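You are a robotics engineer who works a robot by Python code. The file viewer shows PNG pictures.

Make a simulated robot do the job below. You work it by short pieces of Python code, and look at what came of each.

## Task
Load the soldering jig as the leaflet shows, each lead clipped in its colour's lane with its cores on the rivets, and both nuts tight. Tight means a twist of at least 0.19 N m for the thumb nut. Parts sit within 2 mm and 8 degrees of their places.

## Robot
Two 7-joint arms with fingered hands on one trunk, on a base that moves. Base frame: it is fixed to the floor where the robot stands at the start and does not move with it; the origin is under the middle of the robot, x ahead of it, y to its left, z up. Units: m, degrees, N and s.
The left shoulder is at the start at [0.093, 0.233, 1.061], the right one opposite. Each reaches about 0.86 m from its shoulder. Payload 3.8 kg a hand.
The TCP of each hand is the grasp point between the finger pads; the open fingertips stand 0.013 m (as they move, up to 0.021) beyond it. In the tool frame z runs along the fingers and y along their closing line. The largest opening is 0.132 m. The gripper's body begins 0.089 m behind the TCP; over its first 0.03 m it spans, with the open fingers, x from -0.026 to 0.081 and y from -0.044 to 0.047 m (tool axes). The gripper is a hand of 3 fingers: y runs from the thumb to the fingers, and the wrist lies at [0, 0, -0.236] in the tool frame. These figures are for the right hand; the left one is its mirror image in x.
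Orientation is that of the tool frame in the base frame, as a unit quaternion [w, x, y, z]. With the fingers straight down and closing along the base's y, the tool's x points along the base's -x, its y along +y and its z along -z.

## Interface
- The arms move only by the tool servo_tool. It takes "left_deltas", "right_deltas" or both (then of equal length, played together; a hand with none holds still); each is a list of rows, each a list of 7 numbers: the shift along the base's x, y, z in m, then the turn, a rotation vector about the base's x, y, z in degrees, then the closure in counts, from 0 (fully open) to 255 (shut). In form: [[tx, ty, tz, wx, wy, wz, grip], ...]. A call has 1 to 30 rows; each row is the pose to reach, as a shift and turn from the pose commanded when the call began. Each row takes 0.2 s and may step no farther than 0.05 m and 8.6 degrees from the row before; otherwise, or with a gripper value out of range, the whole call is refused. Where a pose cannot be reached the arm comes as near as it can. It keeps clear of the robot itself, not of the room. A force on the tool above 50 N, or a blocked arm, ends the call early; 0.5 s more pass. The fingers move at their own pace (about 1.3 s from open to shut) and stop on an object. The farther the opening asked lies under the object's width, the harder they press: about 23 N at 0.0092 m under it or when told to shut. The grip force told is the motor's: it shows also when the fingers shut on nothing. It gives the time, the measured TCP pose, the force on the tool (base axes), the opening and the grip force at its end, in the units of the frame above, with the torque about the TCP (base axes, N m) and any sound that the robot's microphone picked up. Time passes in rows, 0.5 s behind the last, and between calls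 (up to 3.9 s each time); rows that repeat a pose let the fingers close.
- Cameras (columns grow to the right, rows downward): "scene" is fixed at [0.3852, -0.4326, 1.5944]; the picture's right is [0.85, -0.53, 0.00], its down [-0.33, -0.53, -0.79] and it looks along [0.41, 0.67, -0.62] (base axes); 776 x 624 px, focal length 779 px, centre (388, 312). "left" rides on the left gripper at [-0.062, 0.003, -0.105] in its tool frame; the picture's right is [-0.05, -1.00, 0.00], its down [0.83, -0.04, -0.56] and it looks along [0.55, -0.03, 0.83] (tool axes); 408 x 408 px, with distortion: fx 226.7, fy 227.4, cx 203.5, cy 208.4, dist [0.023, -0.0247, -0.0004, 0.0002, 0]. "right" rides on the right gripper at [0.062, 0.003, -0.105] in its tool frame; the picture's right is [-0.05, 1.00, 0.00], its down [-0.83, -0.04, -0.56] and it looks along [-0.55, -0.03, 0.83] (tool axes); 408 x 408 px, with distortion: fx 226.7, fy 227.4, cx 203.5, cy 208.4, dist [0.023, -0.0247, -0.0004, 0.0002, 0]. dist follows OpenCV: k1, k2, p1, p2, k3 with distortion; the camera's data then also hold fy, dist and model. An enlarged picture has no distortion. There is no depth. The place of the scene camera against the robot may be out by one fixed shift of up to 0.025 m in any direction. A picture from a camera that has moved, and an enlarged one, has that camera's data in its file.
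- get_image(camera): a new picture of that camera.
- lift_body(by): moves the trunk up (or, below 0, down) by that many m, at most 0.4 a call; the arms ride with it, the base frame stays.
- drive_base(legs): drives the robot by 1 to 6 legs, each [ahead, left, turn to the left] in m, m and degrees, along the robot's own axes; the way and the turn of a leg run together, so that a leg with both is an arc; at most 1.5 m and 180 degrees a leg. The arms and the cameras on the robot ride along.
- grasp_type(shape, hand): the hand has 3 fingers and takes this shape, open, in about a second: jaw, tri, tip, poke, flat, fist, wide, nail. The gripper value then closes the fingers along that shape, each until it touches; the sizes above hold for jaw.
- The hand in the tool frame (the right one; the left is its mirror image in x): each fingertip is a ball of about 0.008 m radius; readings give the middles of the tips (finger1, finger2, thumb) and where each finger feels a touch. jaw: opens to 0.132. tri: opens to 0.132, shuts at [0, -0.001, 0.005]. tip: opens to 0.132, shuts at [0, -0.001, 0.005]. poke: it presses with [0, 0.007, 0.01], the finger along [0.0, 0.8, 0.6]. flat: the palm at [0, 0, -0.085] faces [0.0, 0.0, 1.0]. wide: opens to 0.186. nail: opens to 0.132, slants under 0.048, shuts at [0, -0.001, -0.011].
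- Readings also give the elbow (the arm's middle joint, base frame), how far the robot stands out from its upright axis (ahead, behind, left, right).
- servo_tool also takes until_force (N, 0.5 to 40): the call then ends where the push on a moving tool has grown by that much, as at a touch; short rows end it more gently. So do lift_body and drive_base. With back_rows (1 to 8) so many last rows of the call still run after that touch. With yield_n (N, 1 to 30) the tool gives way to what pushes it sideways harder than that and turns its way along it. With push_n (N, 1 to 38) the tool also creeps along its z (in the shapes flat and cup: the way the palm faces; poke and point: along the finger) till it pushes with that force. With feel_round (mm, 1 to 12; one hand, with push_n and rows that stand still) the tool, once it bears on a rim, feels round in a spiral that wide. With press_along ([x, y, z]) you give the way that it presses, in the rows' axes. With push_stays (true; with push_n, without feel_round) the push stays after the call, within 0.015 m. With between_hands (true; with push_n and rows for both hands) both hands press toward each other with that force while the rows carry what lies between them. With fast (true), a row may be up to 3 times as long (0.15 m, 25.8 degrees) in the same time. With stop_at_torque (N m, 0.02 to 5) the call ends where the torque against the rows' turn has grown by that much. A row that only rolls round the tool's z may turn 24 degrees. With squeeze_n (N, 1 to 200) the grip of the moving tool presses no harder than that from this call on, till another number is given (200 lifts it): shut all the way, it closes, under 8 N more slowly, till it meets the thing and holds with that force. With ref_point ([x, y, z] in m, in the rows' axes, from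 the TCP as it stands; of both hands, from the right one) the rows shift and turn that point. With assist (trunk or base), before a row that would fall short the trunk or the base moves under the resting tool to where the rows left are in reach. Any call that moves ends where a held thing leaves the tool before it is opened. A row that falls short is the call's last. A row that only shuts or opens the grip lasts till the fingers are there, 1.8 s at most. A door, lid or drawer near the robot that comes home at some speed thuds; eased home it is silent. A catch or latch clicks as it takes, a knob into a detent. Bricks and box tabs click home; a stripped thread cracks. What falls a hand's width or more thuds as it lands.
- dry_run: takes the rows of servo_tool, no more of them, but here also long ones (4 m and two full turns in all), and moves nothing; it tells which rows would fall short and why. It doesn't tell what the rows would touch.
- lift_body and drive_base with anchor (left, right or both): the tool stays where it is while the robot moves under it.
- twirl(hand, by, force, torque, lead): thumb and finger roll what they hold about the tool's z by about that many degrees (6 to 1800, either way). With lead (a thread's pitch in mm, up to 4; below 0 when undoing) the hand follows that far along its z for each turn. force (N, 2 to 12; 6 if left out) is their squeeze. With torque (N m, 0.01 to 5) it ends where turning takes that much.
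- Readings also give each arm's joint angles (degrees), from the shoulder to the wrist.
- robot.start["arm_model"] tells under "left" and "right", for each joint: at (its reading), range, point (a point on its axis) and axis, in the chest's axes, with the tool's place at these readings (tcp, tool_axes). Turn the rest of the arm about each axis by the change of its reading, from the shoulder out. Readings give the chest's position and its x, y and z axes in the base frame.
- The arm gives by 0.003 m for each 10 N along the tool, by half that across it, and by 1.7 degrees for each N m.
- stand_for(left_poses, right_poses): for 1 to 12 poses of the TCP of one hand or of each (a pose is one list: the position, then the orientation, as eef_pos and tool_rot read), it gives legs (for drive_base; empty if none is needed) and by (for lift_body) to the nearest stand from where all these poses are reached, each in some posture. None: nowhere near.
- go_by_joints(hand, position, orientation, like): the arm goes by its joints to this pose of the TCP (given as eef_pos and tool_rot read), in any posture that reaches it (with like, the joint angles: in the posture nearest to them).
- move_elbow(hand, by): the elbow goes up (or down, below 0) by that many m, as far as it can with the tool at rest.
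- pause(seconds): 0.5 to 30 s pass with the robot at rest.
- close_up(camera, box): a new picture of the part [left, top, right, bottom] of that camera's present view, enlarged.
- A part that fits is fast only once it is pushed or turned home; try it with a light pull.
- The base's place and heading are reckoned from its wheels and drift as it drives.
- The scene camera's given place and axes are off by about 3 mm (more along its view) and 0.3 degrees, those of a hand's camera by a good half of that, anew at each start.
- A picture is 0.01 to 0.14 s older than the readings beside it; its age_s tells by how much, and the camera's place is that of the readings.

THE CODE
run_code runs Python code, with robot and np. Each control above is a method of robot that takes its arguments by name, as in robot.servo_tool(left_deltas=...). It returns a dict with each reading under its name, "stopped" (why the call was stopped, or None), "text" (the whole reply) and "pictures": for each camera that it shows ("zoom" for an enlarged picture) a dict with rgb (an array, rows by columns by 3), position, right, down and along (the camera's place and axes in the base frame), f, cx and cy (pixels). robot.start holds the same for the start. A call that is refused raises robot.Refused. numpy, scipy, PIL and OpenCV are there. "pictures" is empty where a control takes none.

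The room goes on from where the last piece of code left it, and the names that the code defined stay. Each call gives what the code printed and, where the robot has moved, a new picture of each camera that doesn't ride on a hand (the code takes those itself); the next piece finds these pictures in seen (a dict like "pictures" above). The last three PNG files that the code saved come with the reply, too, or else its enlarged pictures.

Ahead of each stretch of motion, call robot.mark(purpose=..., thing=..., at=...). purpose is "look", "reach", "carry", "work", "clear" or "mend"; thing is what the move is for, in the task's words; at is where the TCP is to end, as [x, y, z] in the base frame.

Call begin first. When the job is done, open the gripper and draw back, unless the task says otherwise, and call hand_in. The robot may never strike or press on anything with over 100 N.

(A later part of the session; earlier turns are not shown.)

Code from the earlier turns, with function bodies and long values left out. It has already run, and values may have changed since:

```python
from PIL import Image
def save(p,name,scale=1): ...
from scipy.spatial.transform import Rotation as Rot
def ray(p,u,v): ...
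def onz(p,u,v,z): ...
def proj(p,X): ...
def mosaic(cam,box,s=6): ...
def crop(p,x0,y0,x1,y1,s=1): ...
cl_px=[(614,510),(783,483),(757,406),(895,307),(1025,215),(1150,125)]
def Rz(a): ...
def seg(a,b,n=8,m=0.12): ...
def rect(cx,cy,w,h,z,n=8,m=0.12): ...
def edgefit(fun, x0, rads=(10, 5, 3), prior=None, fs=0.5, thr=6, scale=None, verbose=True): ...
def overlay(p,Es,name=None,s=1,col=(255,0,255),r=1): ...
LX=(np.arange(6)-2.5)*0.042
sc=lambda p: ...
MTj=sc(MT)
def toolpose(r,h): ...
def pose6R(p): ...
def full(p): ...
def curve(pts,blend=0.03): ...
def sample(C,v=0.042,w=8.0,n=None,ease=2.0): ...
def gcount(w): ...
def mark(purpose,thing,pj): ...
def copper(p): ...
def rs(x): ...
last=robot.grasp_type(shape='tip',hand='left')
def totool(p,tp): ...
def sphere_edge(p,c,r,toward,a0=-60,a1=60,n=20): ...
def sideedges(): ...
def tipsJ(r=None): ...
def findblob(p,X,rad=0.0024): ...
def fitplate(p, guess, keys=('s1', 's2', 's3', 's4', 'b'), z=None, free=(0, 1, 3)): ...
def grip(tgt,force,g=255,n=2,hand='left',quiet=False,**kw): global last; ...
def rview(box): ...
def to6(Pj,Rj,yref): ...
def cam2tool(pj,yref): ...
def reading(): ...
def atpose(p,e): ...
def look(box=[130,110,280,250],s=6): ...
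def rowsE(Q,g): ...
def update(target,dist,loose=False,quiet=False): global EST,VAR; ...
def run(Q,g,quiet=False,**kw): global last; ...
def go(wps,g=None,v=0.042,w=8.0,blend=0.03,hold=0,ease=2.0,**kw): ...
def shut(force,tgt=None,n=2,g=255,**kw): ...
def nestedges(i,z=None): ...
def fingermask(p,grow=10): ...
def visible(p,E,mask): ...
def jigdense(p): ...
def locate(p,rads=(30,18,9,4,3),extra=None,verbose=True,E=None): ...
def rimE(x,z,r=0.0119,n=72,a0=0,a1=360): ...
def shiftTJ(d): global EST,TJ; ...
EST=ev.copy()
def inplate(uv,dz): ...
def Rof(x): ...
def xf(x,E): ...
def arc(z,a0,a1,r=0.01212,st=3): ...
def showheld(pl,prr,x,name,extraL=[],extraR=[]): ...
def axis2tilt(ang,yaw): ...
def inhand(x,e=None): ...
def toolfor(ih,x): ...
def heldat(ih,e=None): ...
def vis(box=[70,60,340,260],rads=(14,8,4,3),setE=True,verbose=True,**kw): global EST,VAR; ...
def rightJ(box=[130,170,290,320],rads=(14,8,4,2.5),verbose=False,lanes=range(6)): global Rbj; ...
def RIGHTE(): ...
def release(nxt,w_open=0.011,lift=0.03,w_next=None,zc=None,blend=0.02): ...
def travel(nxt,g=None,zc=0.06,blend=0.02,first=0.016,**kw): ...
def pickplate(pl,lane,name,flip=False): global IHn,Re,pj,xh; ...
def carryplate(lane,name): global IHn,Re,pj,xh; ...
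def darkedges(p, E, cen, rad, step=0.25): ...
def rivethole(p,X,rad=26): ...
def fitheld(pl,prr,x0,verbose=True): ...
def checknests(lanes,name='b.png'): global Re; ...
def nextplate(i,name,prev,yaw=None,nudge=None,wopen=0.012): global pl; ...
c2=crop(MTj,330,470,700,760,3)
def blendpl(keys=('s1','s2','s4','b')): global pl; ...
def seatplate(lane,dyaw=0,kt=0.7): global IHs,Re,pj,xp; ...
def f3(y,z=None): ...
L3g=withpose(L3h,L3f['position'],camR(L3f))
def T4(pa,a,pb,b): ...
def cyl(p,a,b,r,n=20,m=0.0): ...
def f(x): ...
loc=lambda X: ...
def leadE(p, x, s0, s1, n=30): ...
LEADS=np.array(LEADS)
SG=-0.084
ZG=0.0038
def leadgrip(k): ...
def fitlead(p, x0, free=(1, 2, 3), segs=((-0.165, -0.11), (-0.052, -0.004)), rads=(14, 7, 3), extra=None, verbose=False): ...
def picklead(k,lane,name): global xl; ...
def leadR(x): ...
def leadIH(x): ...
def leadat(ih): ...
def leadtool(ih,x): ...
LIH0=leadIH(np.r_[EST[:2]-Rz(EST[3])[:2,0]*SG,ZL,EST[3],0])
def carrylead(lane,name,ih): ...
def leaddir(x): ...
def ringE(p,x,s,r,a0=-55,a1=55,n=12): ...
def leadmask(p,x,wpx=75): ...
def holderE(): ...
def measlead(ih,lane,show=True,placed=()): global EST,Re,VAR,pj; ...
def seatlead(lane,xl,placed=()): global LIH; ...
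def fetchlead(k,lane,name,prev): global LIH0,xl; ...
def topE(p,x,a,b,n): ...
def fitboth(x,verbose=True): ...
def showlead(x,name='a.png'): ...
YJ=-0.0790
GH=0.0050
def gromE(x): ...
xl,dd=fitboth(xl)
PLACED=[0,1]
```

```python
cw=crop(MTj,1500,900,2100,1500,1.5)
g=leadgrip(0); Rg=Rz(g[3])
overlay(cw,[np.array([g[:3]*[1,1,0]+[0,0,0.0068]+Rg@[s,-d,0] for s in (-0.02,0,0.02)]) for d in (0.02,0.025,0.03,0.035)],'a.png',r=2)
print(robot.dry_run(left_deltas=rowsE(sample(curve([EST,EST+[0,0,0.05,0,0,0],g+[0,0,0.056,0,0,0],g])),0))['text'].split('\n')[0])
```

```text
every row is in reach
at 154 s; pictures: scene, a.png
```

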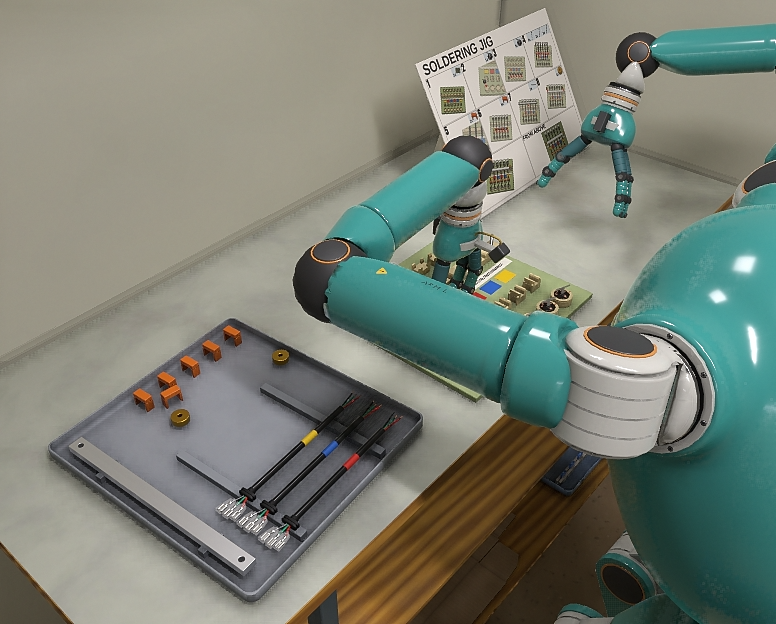

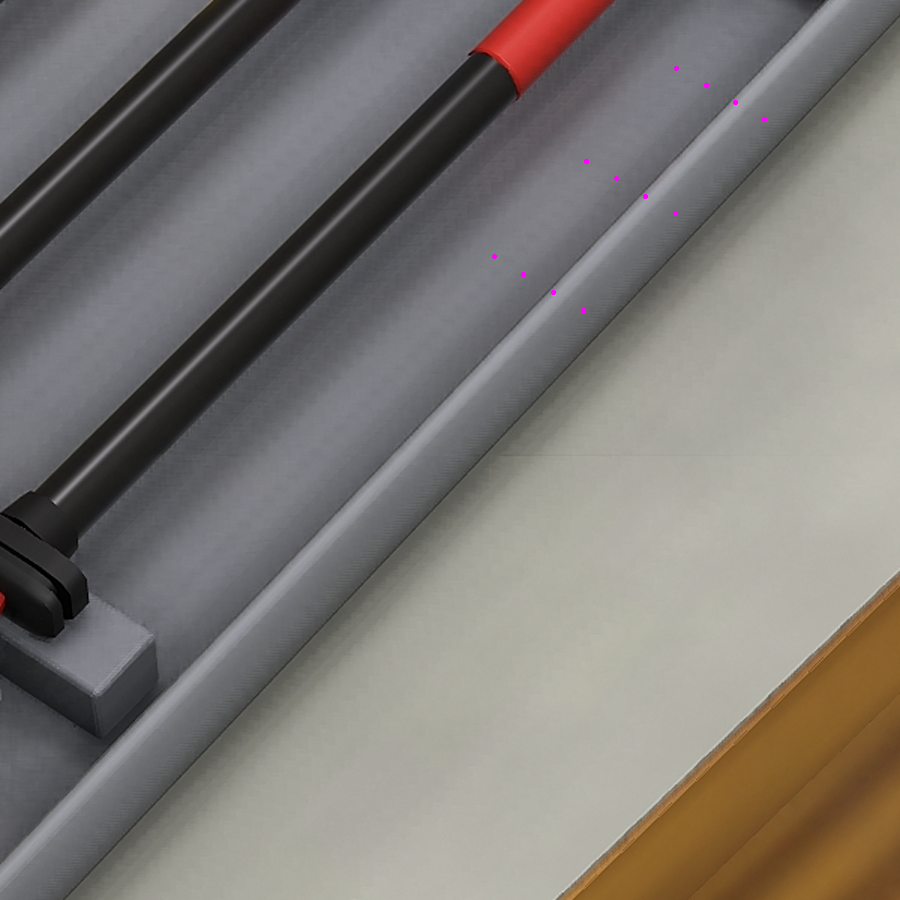

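```python
def fetchlead(k,lane,name,prev,wo=0.015,dy=0.0):
    global xl,LIH0
    mark('clear',prev,EST+[0,0,0.03,0,0,0]); run([EST],gcount(wo),quiet=True)
    tgt=leadgrip(k)+[0,dy,0.0003,0,0,0]; mark('reach',name,tgt)
    e=EST.copy(); Q=sample(curve([e,e+[0,0,0.02,0,0,0],np.r_[e[:2],0.066,e[3],0,0],np.r_[tgt[:2],0.066,tgt[3:]],tgt+[0,0,0.022,0,0,0]],0.022))
    Q=np.vstack([Q[:-1],[tgt+[0,0,h,0,0,0] for h in (0.022,0.012,0.005,0.001,0)]]); run(Q,gcount(wo))
    p=look([150,10,260,300]); x=fitlead(p,LEADS[k],free=(1,3),rads=(24,12,6,3)); off=(x[:3]+SG*leaddir(x)-EST[:3])@pose6R(EST); print('lead in hand frame',np.round(off*1000,1),round(x[3]-EST[3],2))
    if abs(off[1]+0.0005)>0.0013 or abs(off[2]-ZG)>0.0013:
        t=EST.copy(); t[:3]+=pose6R(EST)@[0,off[1]+0.0005,0.6*(off[2]-ZG)]; shut(12,t)
    else: shut(12)
    tz=[t[2] for t in last.get('left_touch',[]) if t is not None]
    if last['left_grasp_force']<10 or len(tz)<3 or np.mean(tz)>0.0062:
        print('doubtful grip'); save(look([150,140,260,240]),'a.png'); return False
    ih=(0.5*(LIH[0]+np.array([LIH0[0][0],LIH0[0][1]-0.001,ZG-0.0012])),Rot.from_matrix([LIH[1],LIH[1],LIH0[1]]).mean().as_matrix())
    hov=leadtool(ih,(LX[lane],YJ+0.002,0.036,-90,0)); mark('carry',name,hov); travel(hov,zc=0.072,blend=0.025)
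    xl=measlead(ih,lane,placed=PLACED); xl,dd=fitboth(xl); print(np.round((xl-[LX[lane],YJ,0,-90,0])*[1000,1000,1000,1,1],2)); showlead(xl); return True
PLACED=[0,1,2]; fetchlead(0,3,'red lead','blue lead',wo=0.0135,dy=0.0004)
```

```text
t=160 [-376.3  -96.8   10.1    4.9   -0.3    0.1] err [-0.9  0.4  0.1 -0.  -0.4  0.1] w=14.6 grip=0.1 F=[-0.3, -0.3, -0.9] [ 86 108 -62 137  98 -76  58] {}
lead in hand frame [-0.7 -0.9  4.2] -0.22
t=161 [-376.5  -96.9    9.9    4.9   -0.3    0.1] err [-0.3 -0.3 -0.3 -0.  -0.   0.1] w=6.9 grip=11.7 F=[1.2, -0.1, 0.6] [ 86 108 -62 137  98 -76  58] {'left_mean force': [-0.25, 0.02, 0.26], 'left_touch': [[-0.0121, 0.004, 0.0042], [0.0119, 0.0045, 0.0033], [-0.0001, -0.0055, 0.0031]]}
t=164 [ 23.    7.9  39.4 -90.1   1.3  -0.4] err [ 1.2  0.9  0.9 -0.2  0.2 -0.3] w=7.0 grip=12.1 F=[0.0, -1.1, 0.1] [115  28 -68  92  88 -96  -2] {'left_touch': [[-0.011, 0.0033, 0.0037], [0.0126, 0.0036, 0.0045], [0.0003, -0.0051, 0.0027]]}
edges 212 inliers 195 med 0.22
vision diff [ 0.26 -1.22 -0.3   0.24 -0.33 -0.14]
edges 176 inliers 140 med 0.39
[ 0.83  1.96 36.2  -0.06  0.33]
at 164 s; pictures: scene, a.png
```

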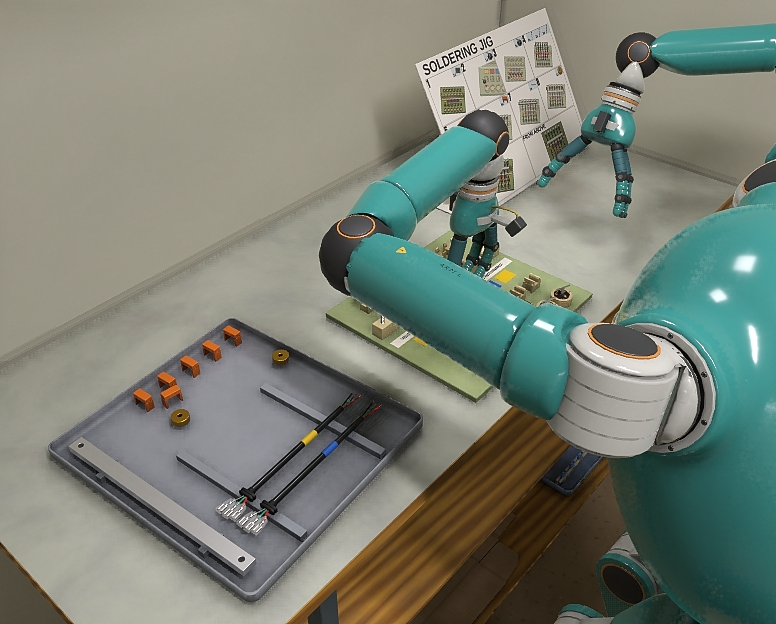

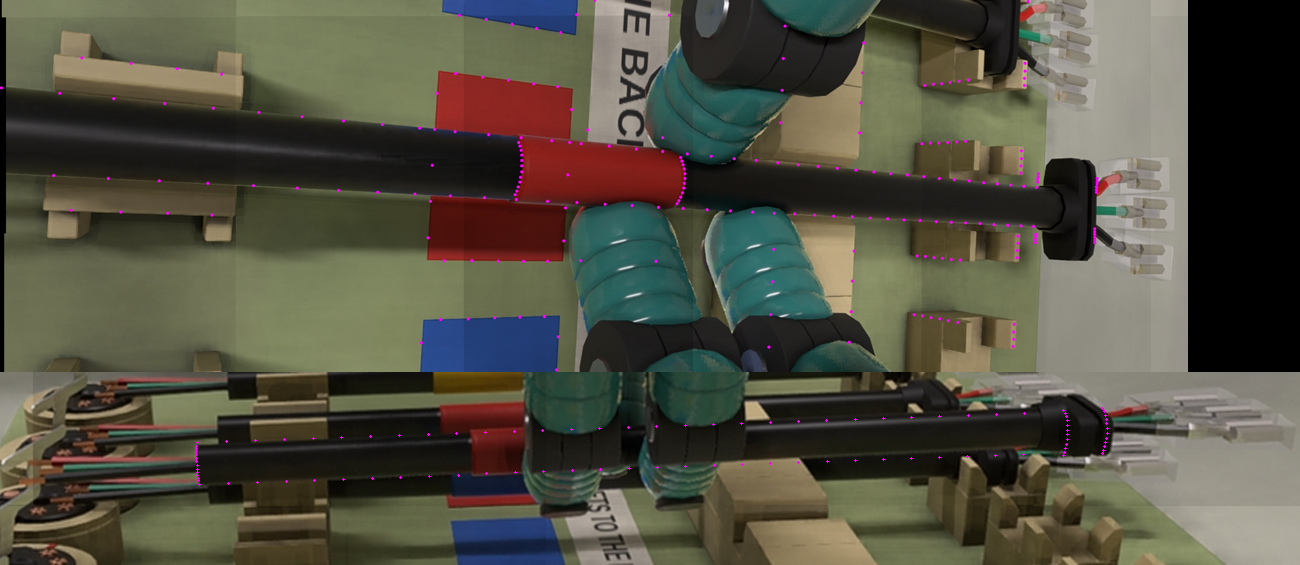

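```python
ZLJ=0.0158
xs=seatlead(3,xl,PLACED)
```

```text
t=167 [ 22.2   5.   18.9 -89.8   1.4  -0.4] err [-1.   1.9 -0.6 -0.2  0.   0.1] w=7.0 grip=12.5 F=[-0.9, 0.2, 0.8] [113  28 -69  92  86 -94  -2] {'left_mean force': [-0.13, 0.13, 0.34], 'left_touch': [[-0.0107, 0.0041, 0.0043], [0.0123, 0.0048, 0.0042], [0.0002, -0.0051, 0.0027]]}
edges 178 inliers 151 med 0.31
vision diff [-0.13 -0.26  0.27  0.11 -0.34 -0.06]
edges 154 inliers 131 med 0.4
[-0.06  0.09 16.96  0.13  0.74] [0.02, 0.02, -0.03]
at 171 s; pictures: scene, a.png
```

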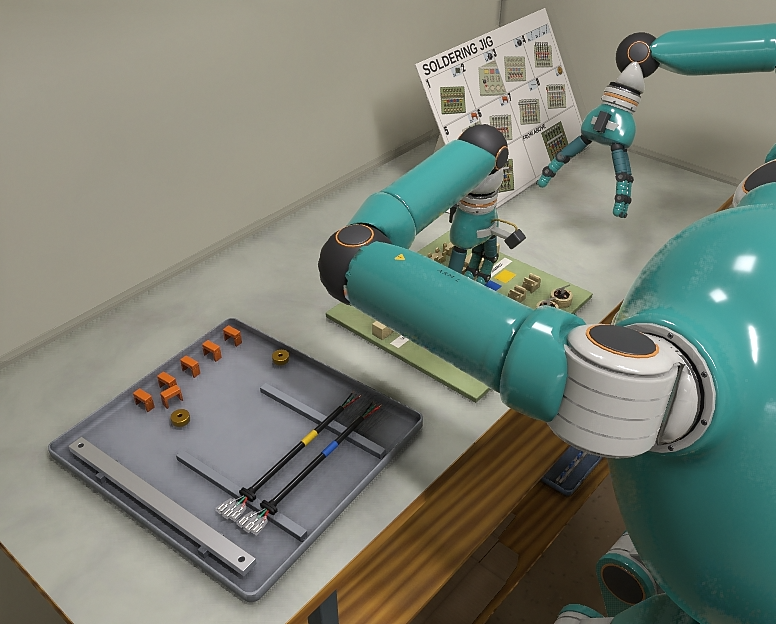

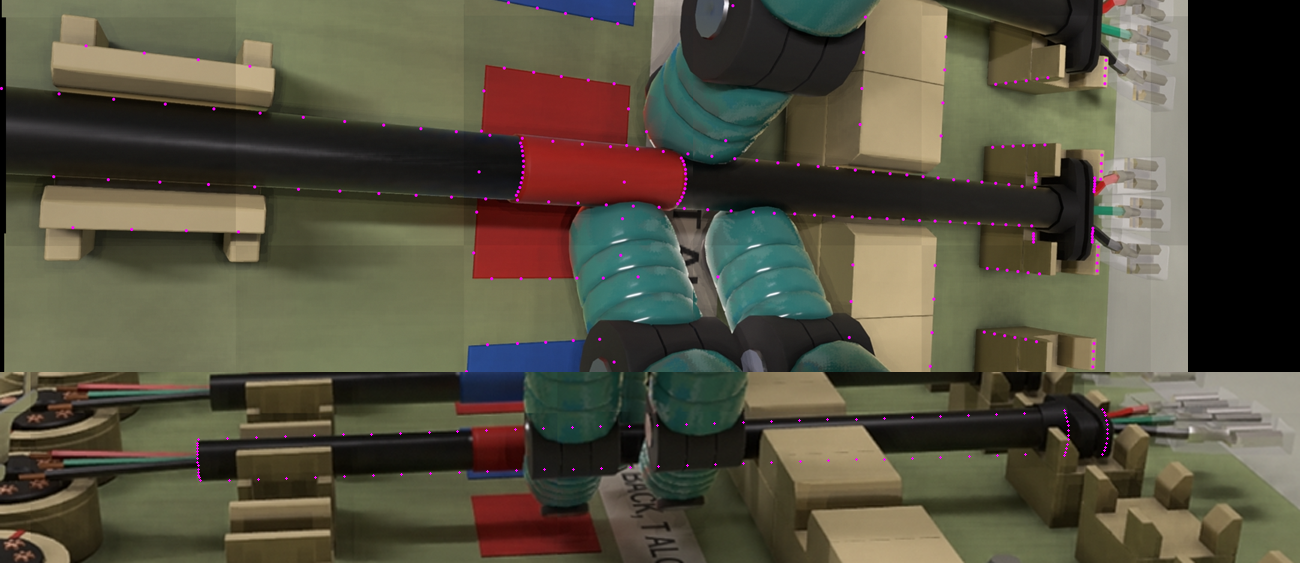

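```python
PLACED=[0,1,2,3]; fetchlead(1,4,'blue lead','red lead')
```

```text
t=177 [-378.9  -62.3   10.1    4.8   -0.4    0.2] err [-1.2  0.6  0.1 -0.2 -0.4  0.2] w=15.9 grip=0.1 F=[0.4, 0.2, 1.1] [ 85 102 -60 130  97 -80  56] {'left_touch': [[-0.0114, 0.0312, 0.0013], [0.0123, 0.0311, 0.0013], None]}
lead in hand frame [-1.  -0.6  4.2] 0.09
t=178 [-378.5  -62.4    9.7    4.8   -0.4    0.2] err [ 0.8 -0.2 -0.8 -0.  -0.1  0. ] w=7.9 grip=11.8 F=[-0.5, 0.3, -0.2] [ 85 102 -60 130  97 -80  56] {'left_mean force': [-0.03, 0.09, 0.29], 'left_touch': [[-0.0119, 0.0047, 0.0031], [0.0118, 0.0043, 0.0029], [-0.0003, -0.0043, 0.003]]}
t=182 [ 63.5   8.   39.2 -89.7   1.2  -0.5] err [-0.6  1.2 -0.2  0.2  0.2 -0.2] w=7.9 grip=12.1 F=[0.0, 0.1, 0.1] [117  21 -69  84  88 -96  -2] {'left_touch': [[-0.0109, 0.0048, 0.0033], [0.0117, 0.0052, 0.0032], [0.0004, -0.0045, 0.0015]]}
edges 227 inliers 206 med 0.18
vision diff [ 1.18 -2.02 -0.06  0.12 -0.31 -0.2 ]
edges 169 inliers 134 med 0.53
[ 1.71  1.07 38.02  0.37  0.81]
at 182 s; pictures: scene, a.png
```

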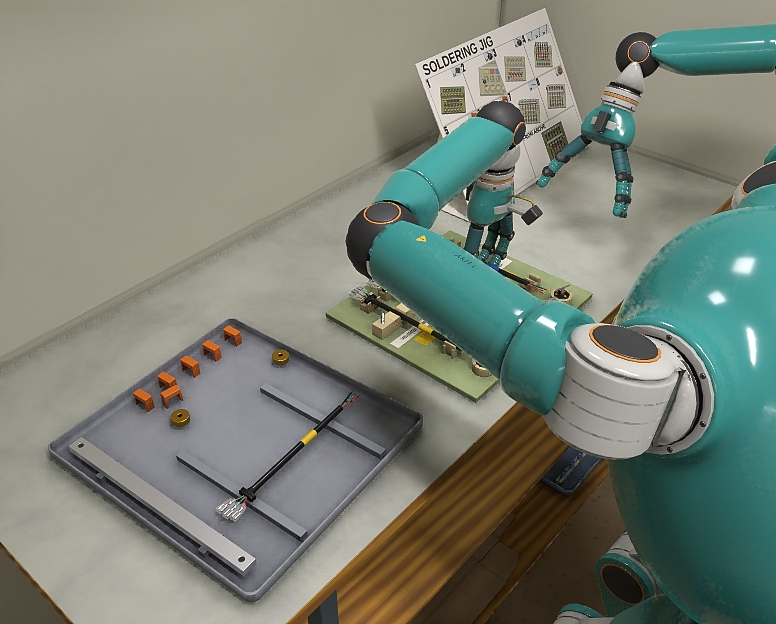

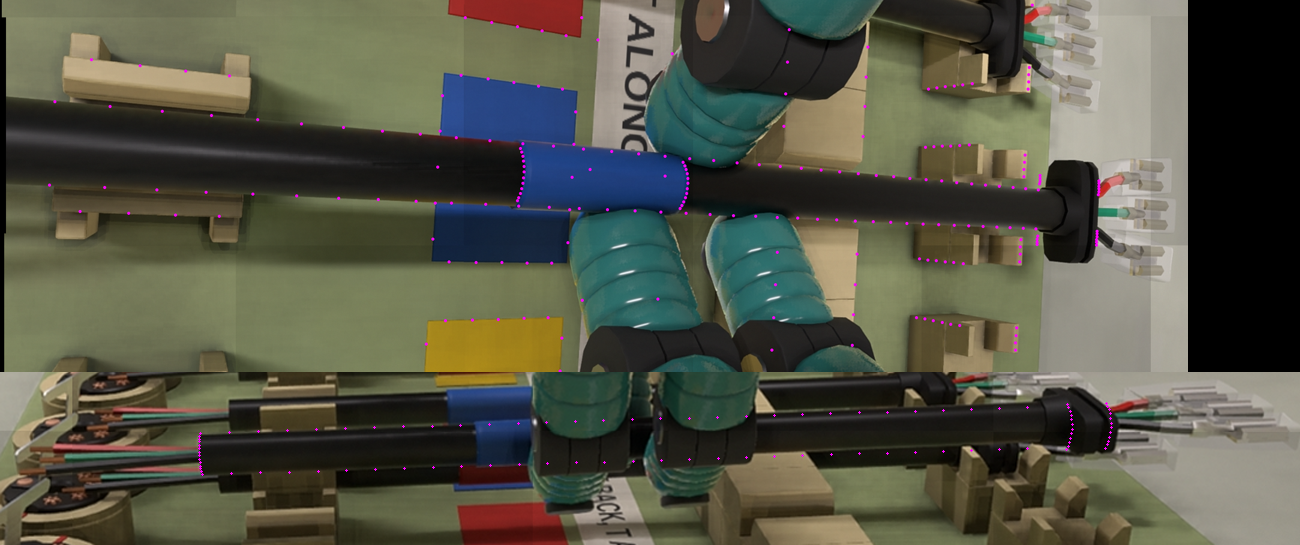

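```python
St=sc(mosaic('scene',[200,380,380,530])); x=fitlead(St,LEADS[2],free=(1,3),segs=((-0.165,-0.085),(-0.052,-0.004)),rads=(12,6,3)); print('yellow lead moved by',np.round((x-LEADS[2])*[1000,1000,1000,1,1],2)); LEADS[2]=x
xs=seatlead(4,xl,PLACED)
```

```text
yellow lead moved by [-0.14  1.59  0.    0.4   0.  ]
t=184 [ 63.5   5.1  17.8 -90.    1.7  -0.7] err [-0.2  1.7 -0.7 -0.2  0.2  0.1] w=7.7 grip=11.7 F=[-0.1, 0.5, 0.6] [115  21 -70  85  86 -94  -2] {'left_mean force': [0.49, 0.1, 0.76], 'left_touch': [[-0.0107, 0.0046, 0.0028], [0.0126, 0.0046, 0.0031], [-0.0001, -0.0038, 0.0021]]}
edges 188 inliers 152 med 0.25
vision diff [-0.23  0.03  0.27  0.04 -0.18 -0.12]
edges 161 inliers 116 med 0.39
[-0.36  0.31 16.88  0.08  0.67] [-0.04, 0.0, 0.01]
at 184 s; pictures: scene, a.png
```

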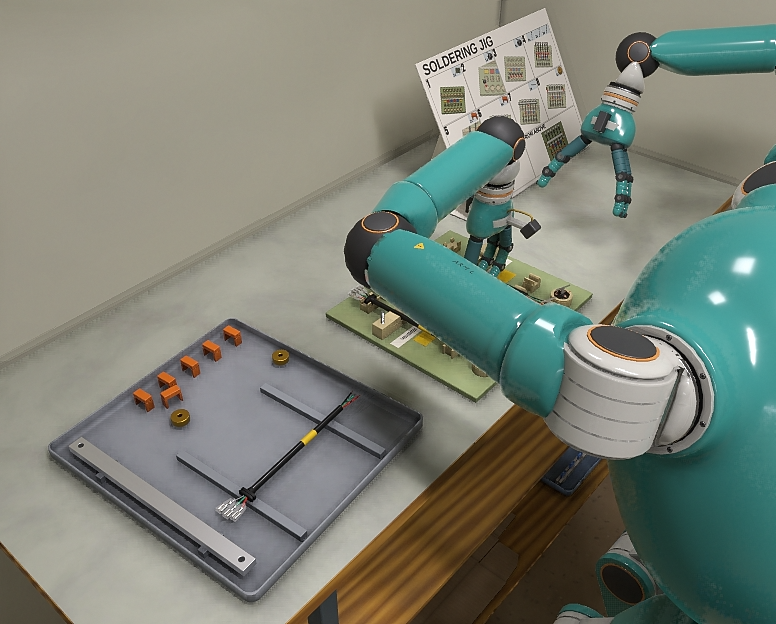

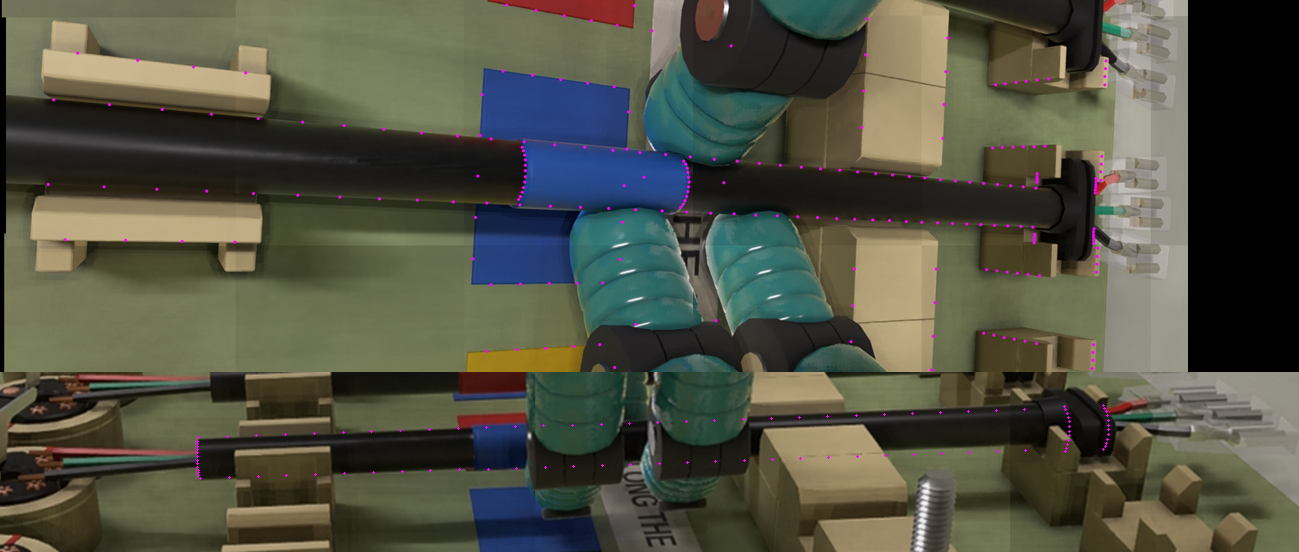

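```python
PLACED=[0,1,2,3,4]; fetchlead(2,5,'yellow lead','blue lead')
```

```text
t=190 [-381.8  -28.2   10.1    5.2   -0.4    0.2] err [-0.3  0.7  0.1 -0.2 -0.4  0.2] w=14.7 grip=0.0 F=[-0.3, -0.4, -0.8] [ 88  97 -61 122  97 -82  54] {}
lead in hand frame [-0.2 -1.   4.2] 0.05
t=191 [-381.9  -28.2   10.2    5.1   -0.4    0.2] err [-0.2 -0.   0.2 -0.   0.   0. ] w=3.8 grip=12.3 F=[-0.6, 0.3, -0.4] [ 88  97 -61 122  97 -82  54] {'left_mean force': [0.16, -0.21, 0.26], 'left_touch': [[-0.0125, 0.0055, 0.0039], [0.0117, 0.0049, 0.0042], [0.0006, -0.0039, 0.004]]}
t=194 [106.5   7.1  38.9 -90.    1.3  -0.4] err [ 0.8  0.2 -0.  -0.1  0.2  0. ] w=3.7 grip=11.6 F=[-0.1, 0.2, -0.1] [120  14 -69  74  88 -95  -5] {'left_touch': [[-0.0108, 0.004, 0.0042], [0.0122, 0.0052, 0.0041], [-0.0002, -0.0038, 0.0037]]}
edges 128 inliers 103 med 0.23
vision diff [ 0.03 -2.01  0.1   0.11 -0.33 -0.27]
edges 177 inliers 125 med 0.58
[ 0.45  1.09 35.2  -0.7  -0.18]
at 194 s; pictures: scene, a.png
```

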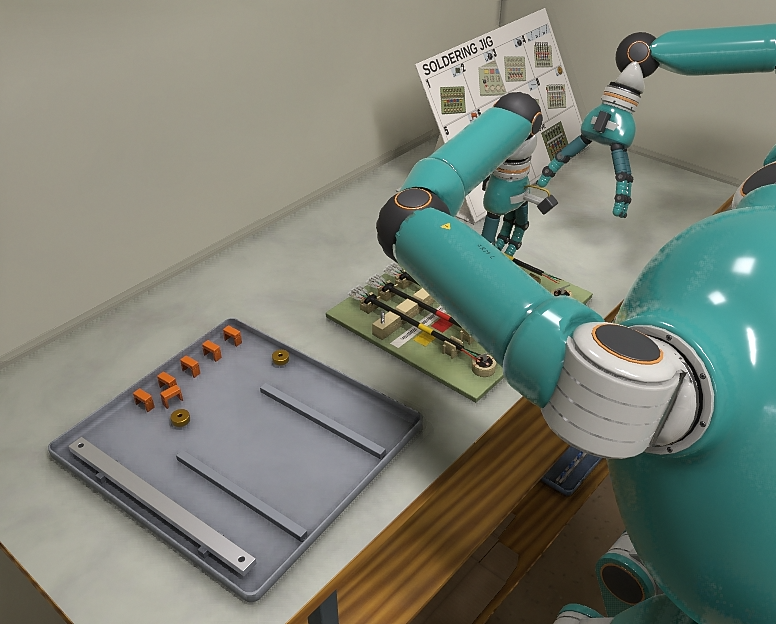

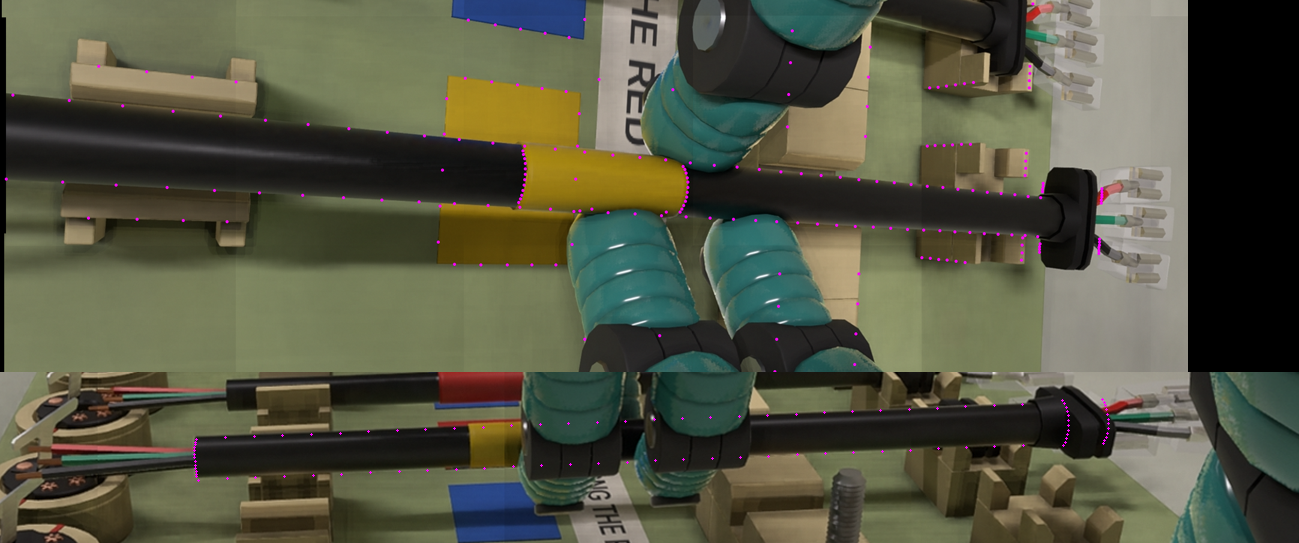

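```python
c_=xl[:3]+SG*leaddir(xl); xl[4]+=0.7; xl[:3]=c_-SG*leaddir(xl)
xs=seatlead(5,xl,PLACED)
```

```text
t=196 [104.8   4.3  19.2 -89.3   1.5  -0.5] err [-1.6  1.7  0.1 -0.2  0.2  0.5] w=3.7 grip=11.3 F=[0.6, -0.3, 0.7] [118  14 -70  75  86 -94  -3] {'left_mean force': [-0.15, -0.05, 0.56], 'left_touch': [[-0.0108, 0.0049, 0.0043], [0.0123, 0.0048, 0.0046], [-0.0007, -0.0033, 0.0052]]}
edges 117 inliers 96 med 0.28
vision diff [ 0.03  0.21  0.31 -0.01 -0.14  0.12]
edges 153 inliers 104 med 0.34
[-0.19  0.51 16.14  0.05  0.2 ] [0.0, -0.03, -0.02]
at 197 s; pictures: scene, a.png
```

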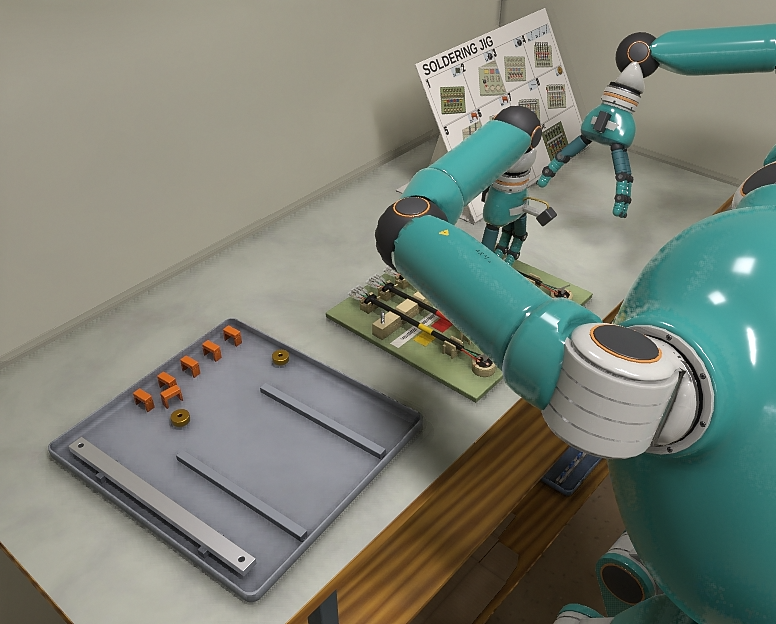

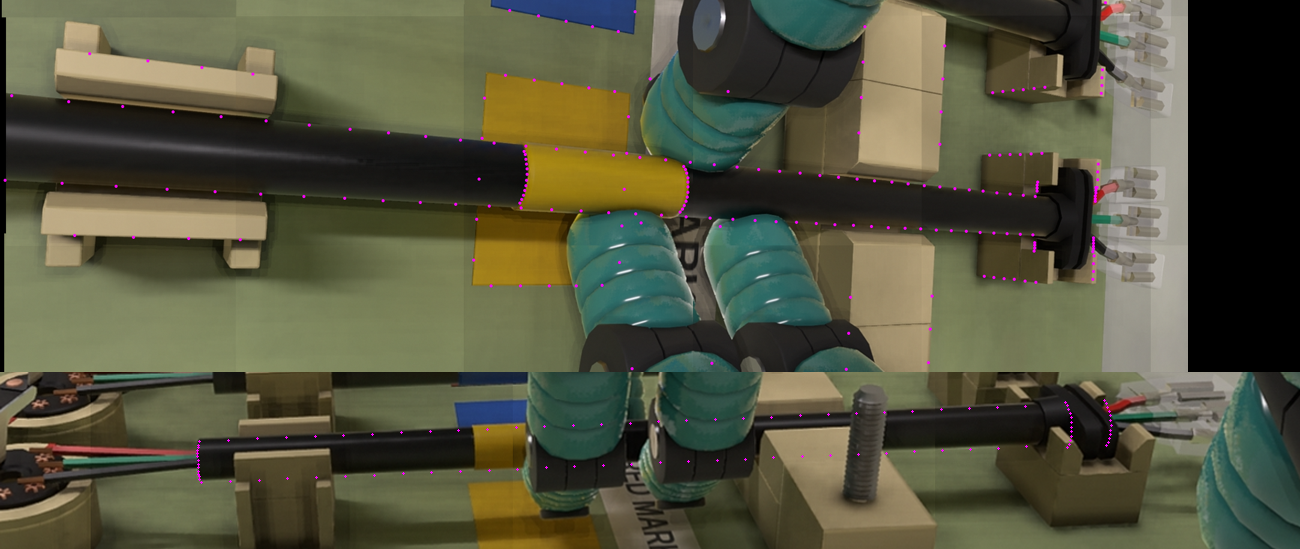

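```python
def topE4(x,L,W,n=10,m=0.15):
    return xf(full(x),rect(0,0,L,W,0,n,m))
ZF=-0.0083
a=onz(c2,952,436,ZF); b=onz(c2,1076,343,ZF); c=onz(c2,752,305,ZF); c_=onz(c2,737,297,ZF); print('feet',a*1000,b*1000,c*1000,c_*1000)
# top corners, two views
ca=crop(L3g,330,180,620,460,3); cb=crop(MTj,955,165,1110,325,5.2)
im=Image.new('RGB',(1680,840)); im.paste(Image.fromarray(ca['rgb']),(0,0)); im.paste(Image.fromarray(cb['rgb']),(870,0)); im.save('a.png')
Re,_=rightJ([100,170,310,320]); uv=proj(Re,np.array([-0.294,0.206,0.005])).astype(int); cc=crop(Re,max(0,uv[0]-70),uv[1]-50,uv[0]+170,uv[1]+100,4); Image.fromarray(cc['rgb']).rotate(180).save('b.png')
```

```text
feet [-466.4992  178.5447   -8.3   ] [-454.5272  179.6763   -8.3   ] [-468.2382  201.4722   -8.3   ] [-468.4844  203.0462   -8.3   ]
at 197 s; pictures: a.png, b.png
```

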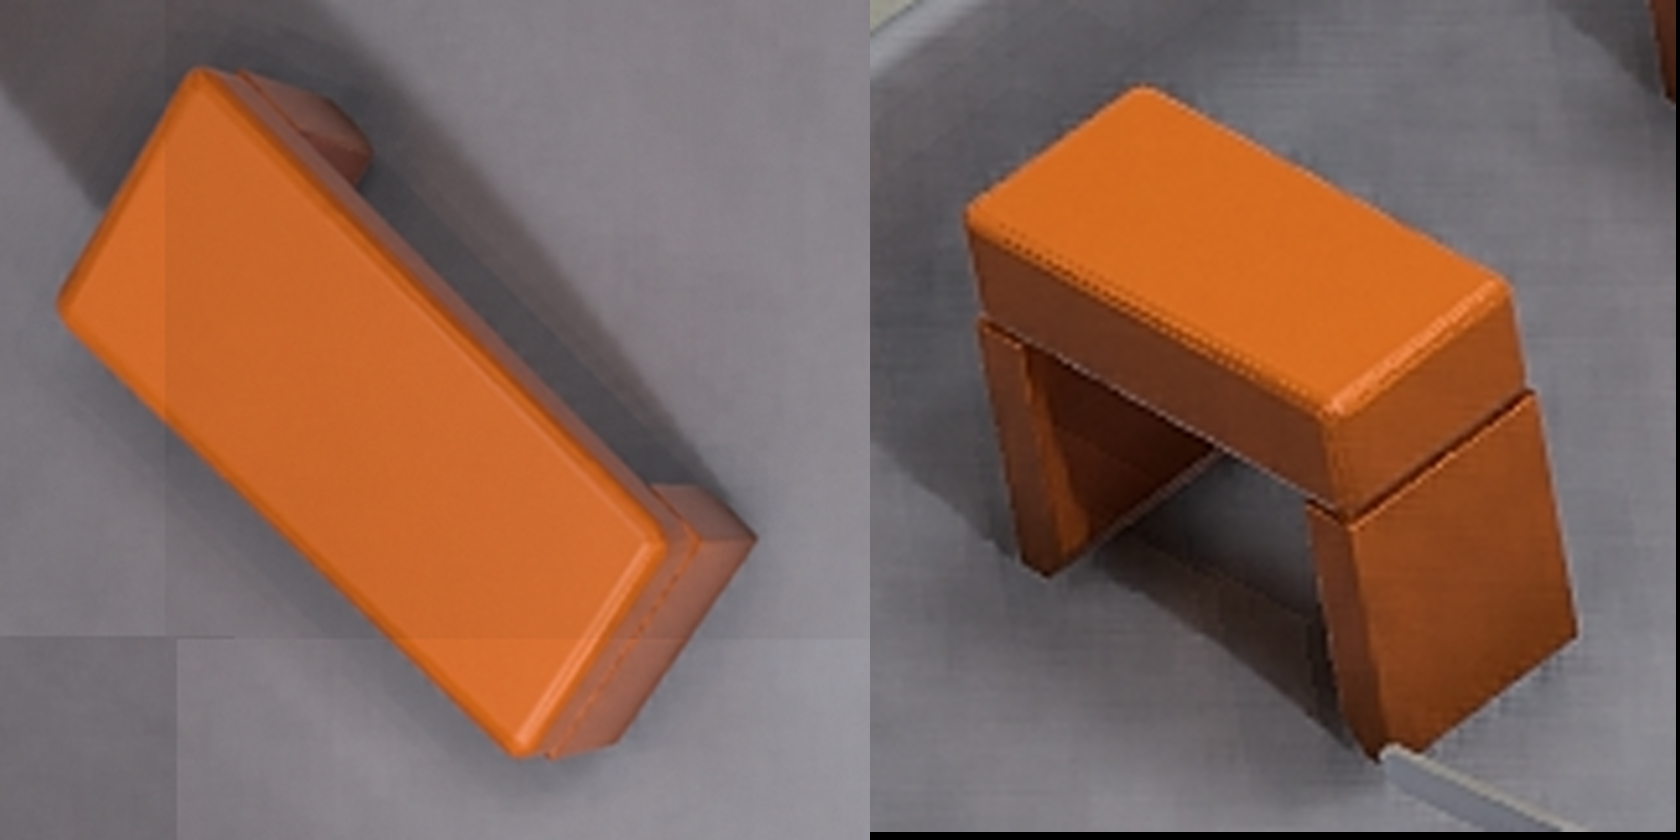

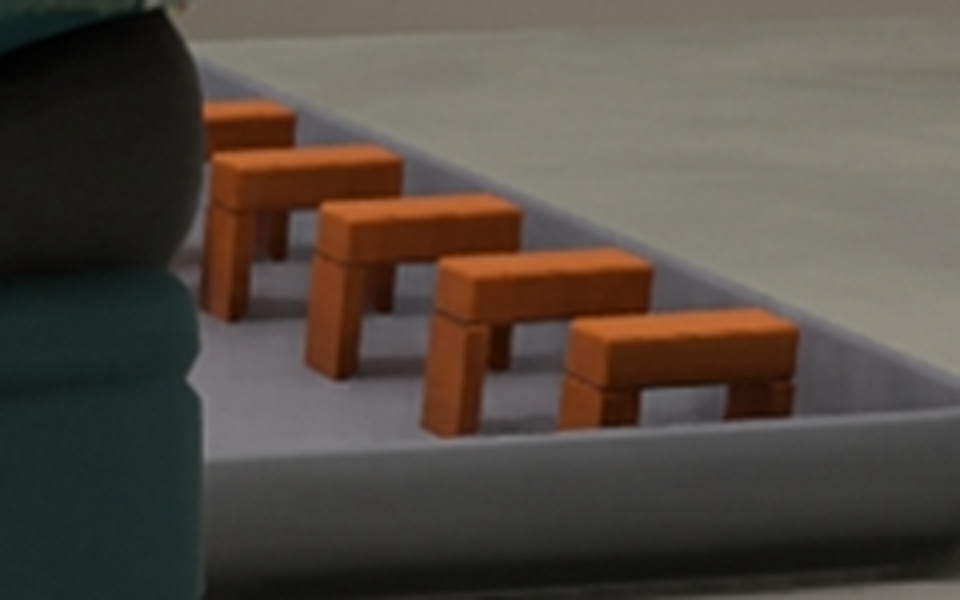

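```python
P_={}
for nm,a,b in [('top back right',(199,72),(1145,86)),('top back left',(58,305),(966,212)),('top front right',(664,545),(1506,282)),('top front left',(520,755),(1332,412)),('leg top front right',(700,543),(1534,394)),('leg top front left',(549,759),(1350,526)),('foot front right',(757,539),(1578,637))]:
    P_[nm],e=T4(ca,a,cb,(b[0]-870,b[1])); print(nm,np.round(P_[nm]*1000,1),e)
cen=np.mean([P_[k] for k in list(P_)[:4]],0); Rc_=Rz(4.9)
for k,v in P_.items(): print(k,np.round((v-cen)@Rc_*1000,1))
# points of the left end face (x = -6 mm)
def onface(uv):
    o,d=ray(cb,uv[0]-870,uv[1]); n=Rc_[:,0]; t=((cen-0.006*n-o)@n)/(d@n); return np.round((o+t*d-cen)@Rc_*1000,1)
for nm,uv in [('far leg top outer',(979,318)),('far leg top inner',(1025,345)),('far foot outer',(1024,563)),('far foot inner',(1047,577)),('far leg knee',(1058,520)),('near leg top inner',(1306,505)),('near leg top outer',(1350,526)),('near leg knee',(1338,712)),('near foot',(1372,760))]: print(nm,onface(uv))
print(cen)
```

```text
top back right [-331.2  214.9   13. ] 0.09
top back left [-342.3  214.1   12.8] 0.16
top front right [-329.2  190.9   13.2] 0.19
top front left [-340.2  189.9   13. ] 0.2
leg top front right [-329.   190.7    6.3] 0.13
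leg top front left [-340.6  189.7    6.4] 0.11
foot front right [-328.9  190.7   -8.8] 0.03
top back right [ 5.6 12.  -0. ]
top back left [-5.5 12.2 -0.2]
top front right [  5.5 -12.1   0.3]
top front left [ -5.5 -12.1  -0. ]
leg top front right [  5.7 -12.3  -6.7]
leg top front left [ -5.9 -12.3  -6.6]
foot front right [  5.8 -12.3 -21.8]
far leg top outer [-6.  12.3 -6.4]
far leg top inner [-6.   9.3 -6.5]
far foot outer [ -6.   12.4 -21.7]
far foot inner [ -6.   10.9 -21.8]
far leg knee [ -6.    9.2 -17.4]
near leg top inner [-6.  -9.3 -6.8]
near leg top outer [ -6.  -12.2  -6.6]
near leg knee [ -6.   -8.9 -19.8]
near foot [ -6.  -10.7 -21.8]
[-0.3357  0.2024  0.013 ]
at 197 s; pictures: none, as the robot has not moved
```

```python
CL,CW,CH,CT_=0.0246,0.012,0.0218,0.0065; ZC=0.013
def clipE(p,x,n=10):
    # edges of the clip that lie on its outline or between lit faces; x: middle of the top face, yaw along its length
    x=full(x); R=Rof(x); c=R.T@(np.array(p['position'])-x[:3]); sx=np.sign(c[0]); sy=np.sign(c[1]); l,w=CL/2,CW/2; E=[]; r=0.00025
    E.append(seg((-sx*(l-r),-w,-r),(-sx*(l-r),w,-r),n,0.15))
    if abs(c[1])>w+0.004: E.append(seg((-l,-sy*(w-r),-r),(l,-sy*(w-r),-r),n*2,0.08))
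    else: E+=[seg((-l,s*w,-0.0006),(l,s*w,-0.0006),n*2,0.08) for s in (-1,1)]
    if abs(c[0])>l:
        E.append(seg((sx*l,-w,-CH),(sx*l,w,-CH),n,0.12))
        if abs(c[1])>w+0.004: E+=[seg((sx*l,-sy*w,-0.001),(sx*l,-sy*w,-CH),n*2,0.05),seg((-sx*l,sy*w,-0.001),(-sx*l,sy*w,-CH),n*2,0.05)]
        else: E+=[seg((sx*l,s*w,-0.001),(sx*l,s*w,-CH),n*2,0.05) for s in (-1,1)]
    return xf(x,np.vstack(E))
def orange(p):
    im=p['rgb'].astype(np.float32); o=(im[...,0]-1.35*im[...,1])/(im[...,0]+25)*255*2.5; q=dict(p); q.pop('_g',None); q['rgb']=np.repeat(np.clip(o+40,0,160)[...,None],3,-1); return q
MTo=orange(MTj); CLIPS=[]
for i,px in enumerate(cl_px):
    x0=np.r_[onz(MTj,*px,ZC),4.9 if i==1 else 94.9,0,0]
    y=edgefit(lambda y:[(MTo,clipE(MTo,x0+[y[0],y[1],0,y[2],0,0]))],np.zeros(3),(10,5,3),scale=[1e-3,1e-3,3],verbose=False); CLIPS.append(x0+[y[0],y[1],0,y[2],0,0])
CLIPS=np.array(CLIPS); print(CLIPS[:,:4])
overlay(crop(MTj,520,60,1280,640,1.3),[clipE(MTj,c) for c in CLIPS],'b.png',r=0.8)
mark('clear','yellow lead',EST+[0,0,0.03,0,0,0]); run([EST],gcount(0.017),quiet=True)
hov=np.r_[CLIPS[0,:2],0.042,CLIPS[0,3]]; mark('reach','first clip',hov)
travel(hov,zc=0.066)
p=look([130,90,280,260]); overlay(p,[clipE(p,CLIPS[0])],'a.png')
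SP=sc(mosaic('scene',[330,235,590,385],4)); save(SP,'c.png',1.4)
```

```text
[[-0.4612  0.192   0.013  94.4747]
 [-0.432   0.1697  0.013  -4.7304]
 [-0.4193  0.1959  0.013  94.4767]
 [-0.3775  0.1993  0.013  94.6639]
 [-0.3357  0.2029  0.013  94.6007]
 [-0.2937  0.2067  0.013  94.6587]]
t=204 [-460.8  192.2   41.7   94.8   -0.4   -0. ] err [ 0.5  0.2 -0.4  0.3 -0.4 -0. ] w=15.9 grip=0.1 F=[-0.1, -0.7, 0.6] [103  65 -64  51  88 -95 104] {}
at 204 s; pictures: scene, b.png, a.png, c.png
```

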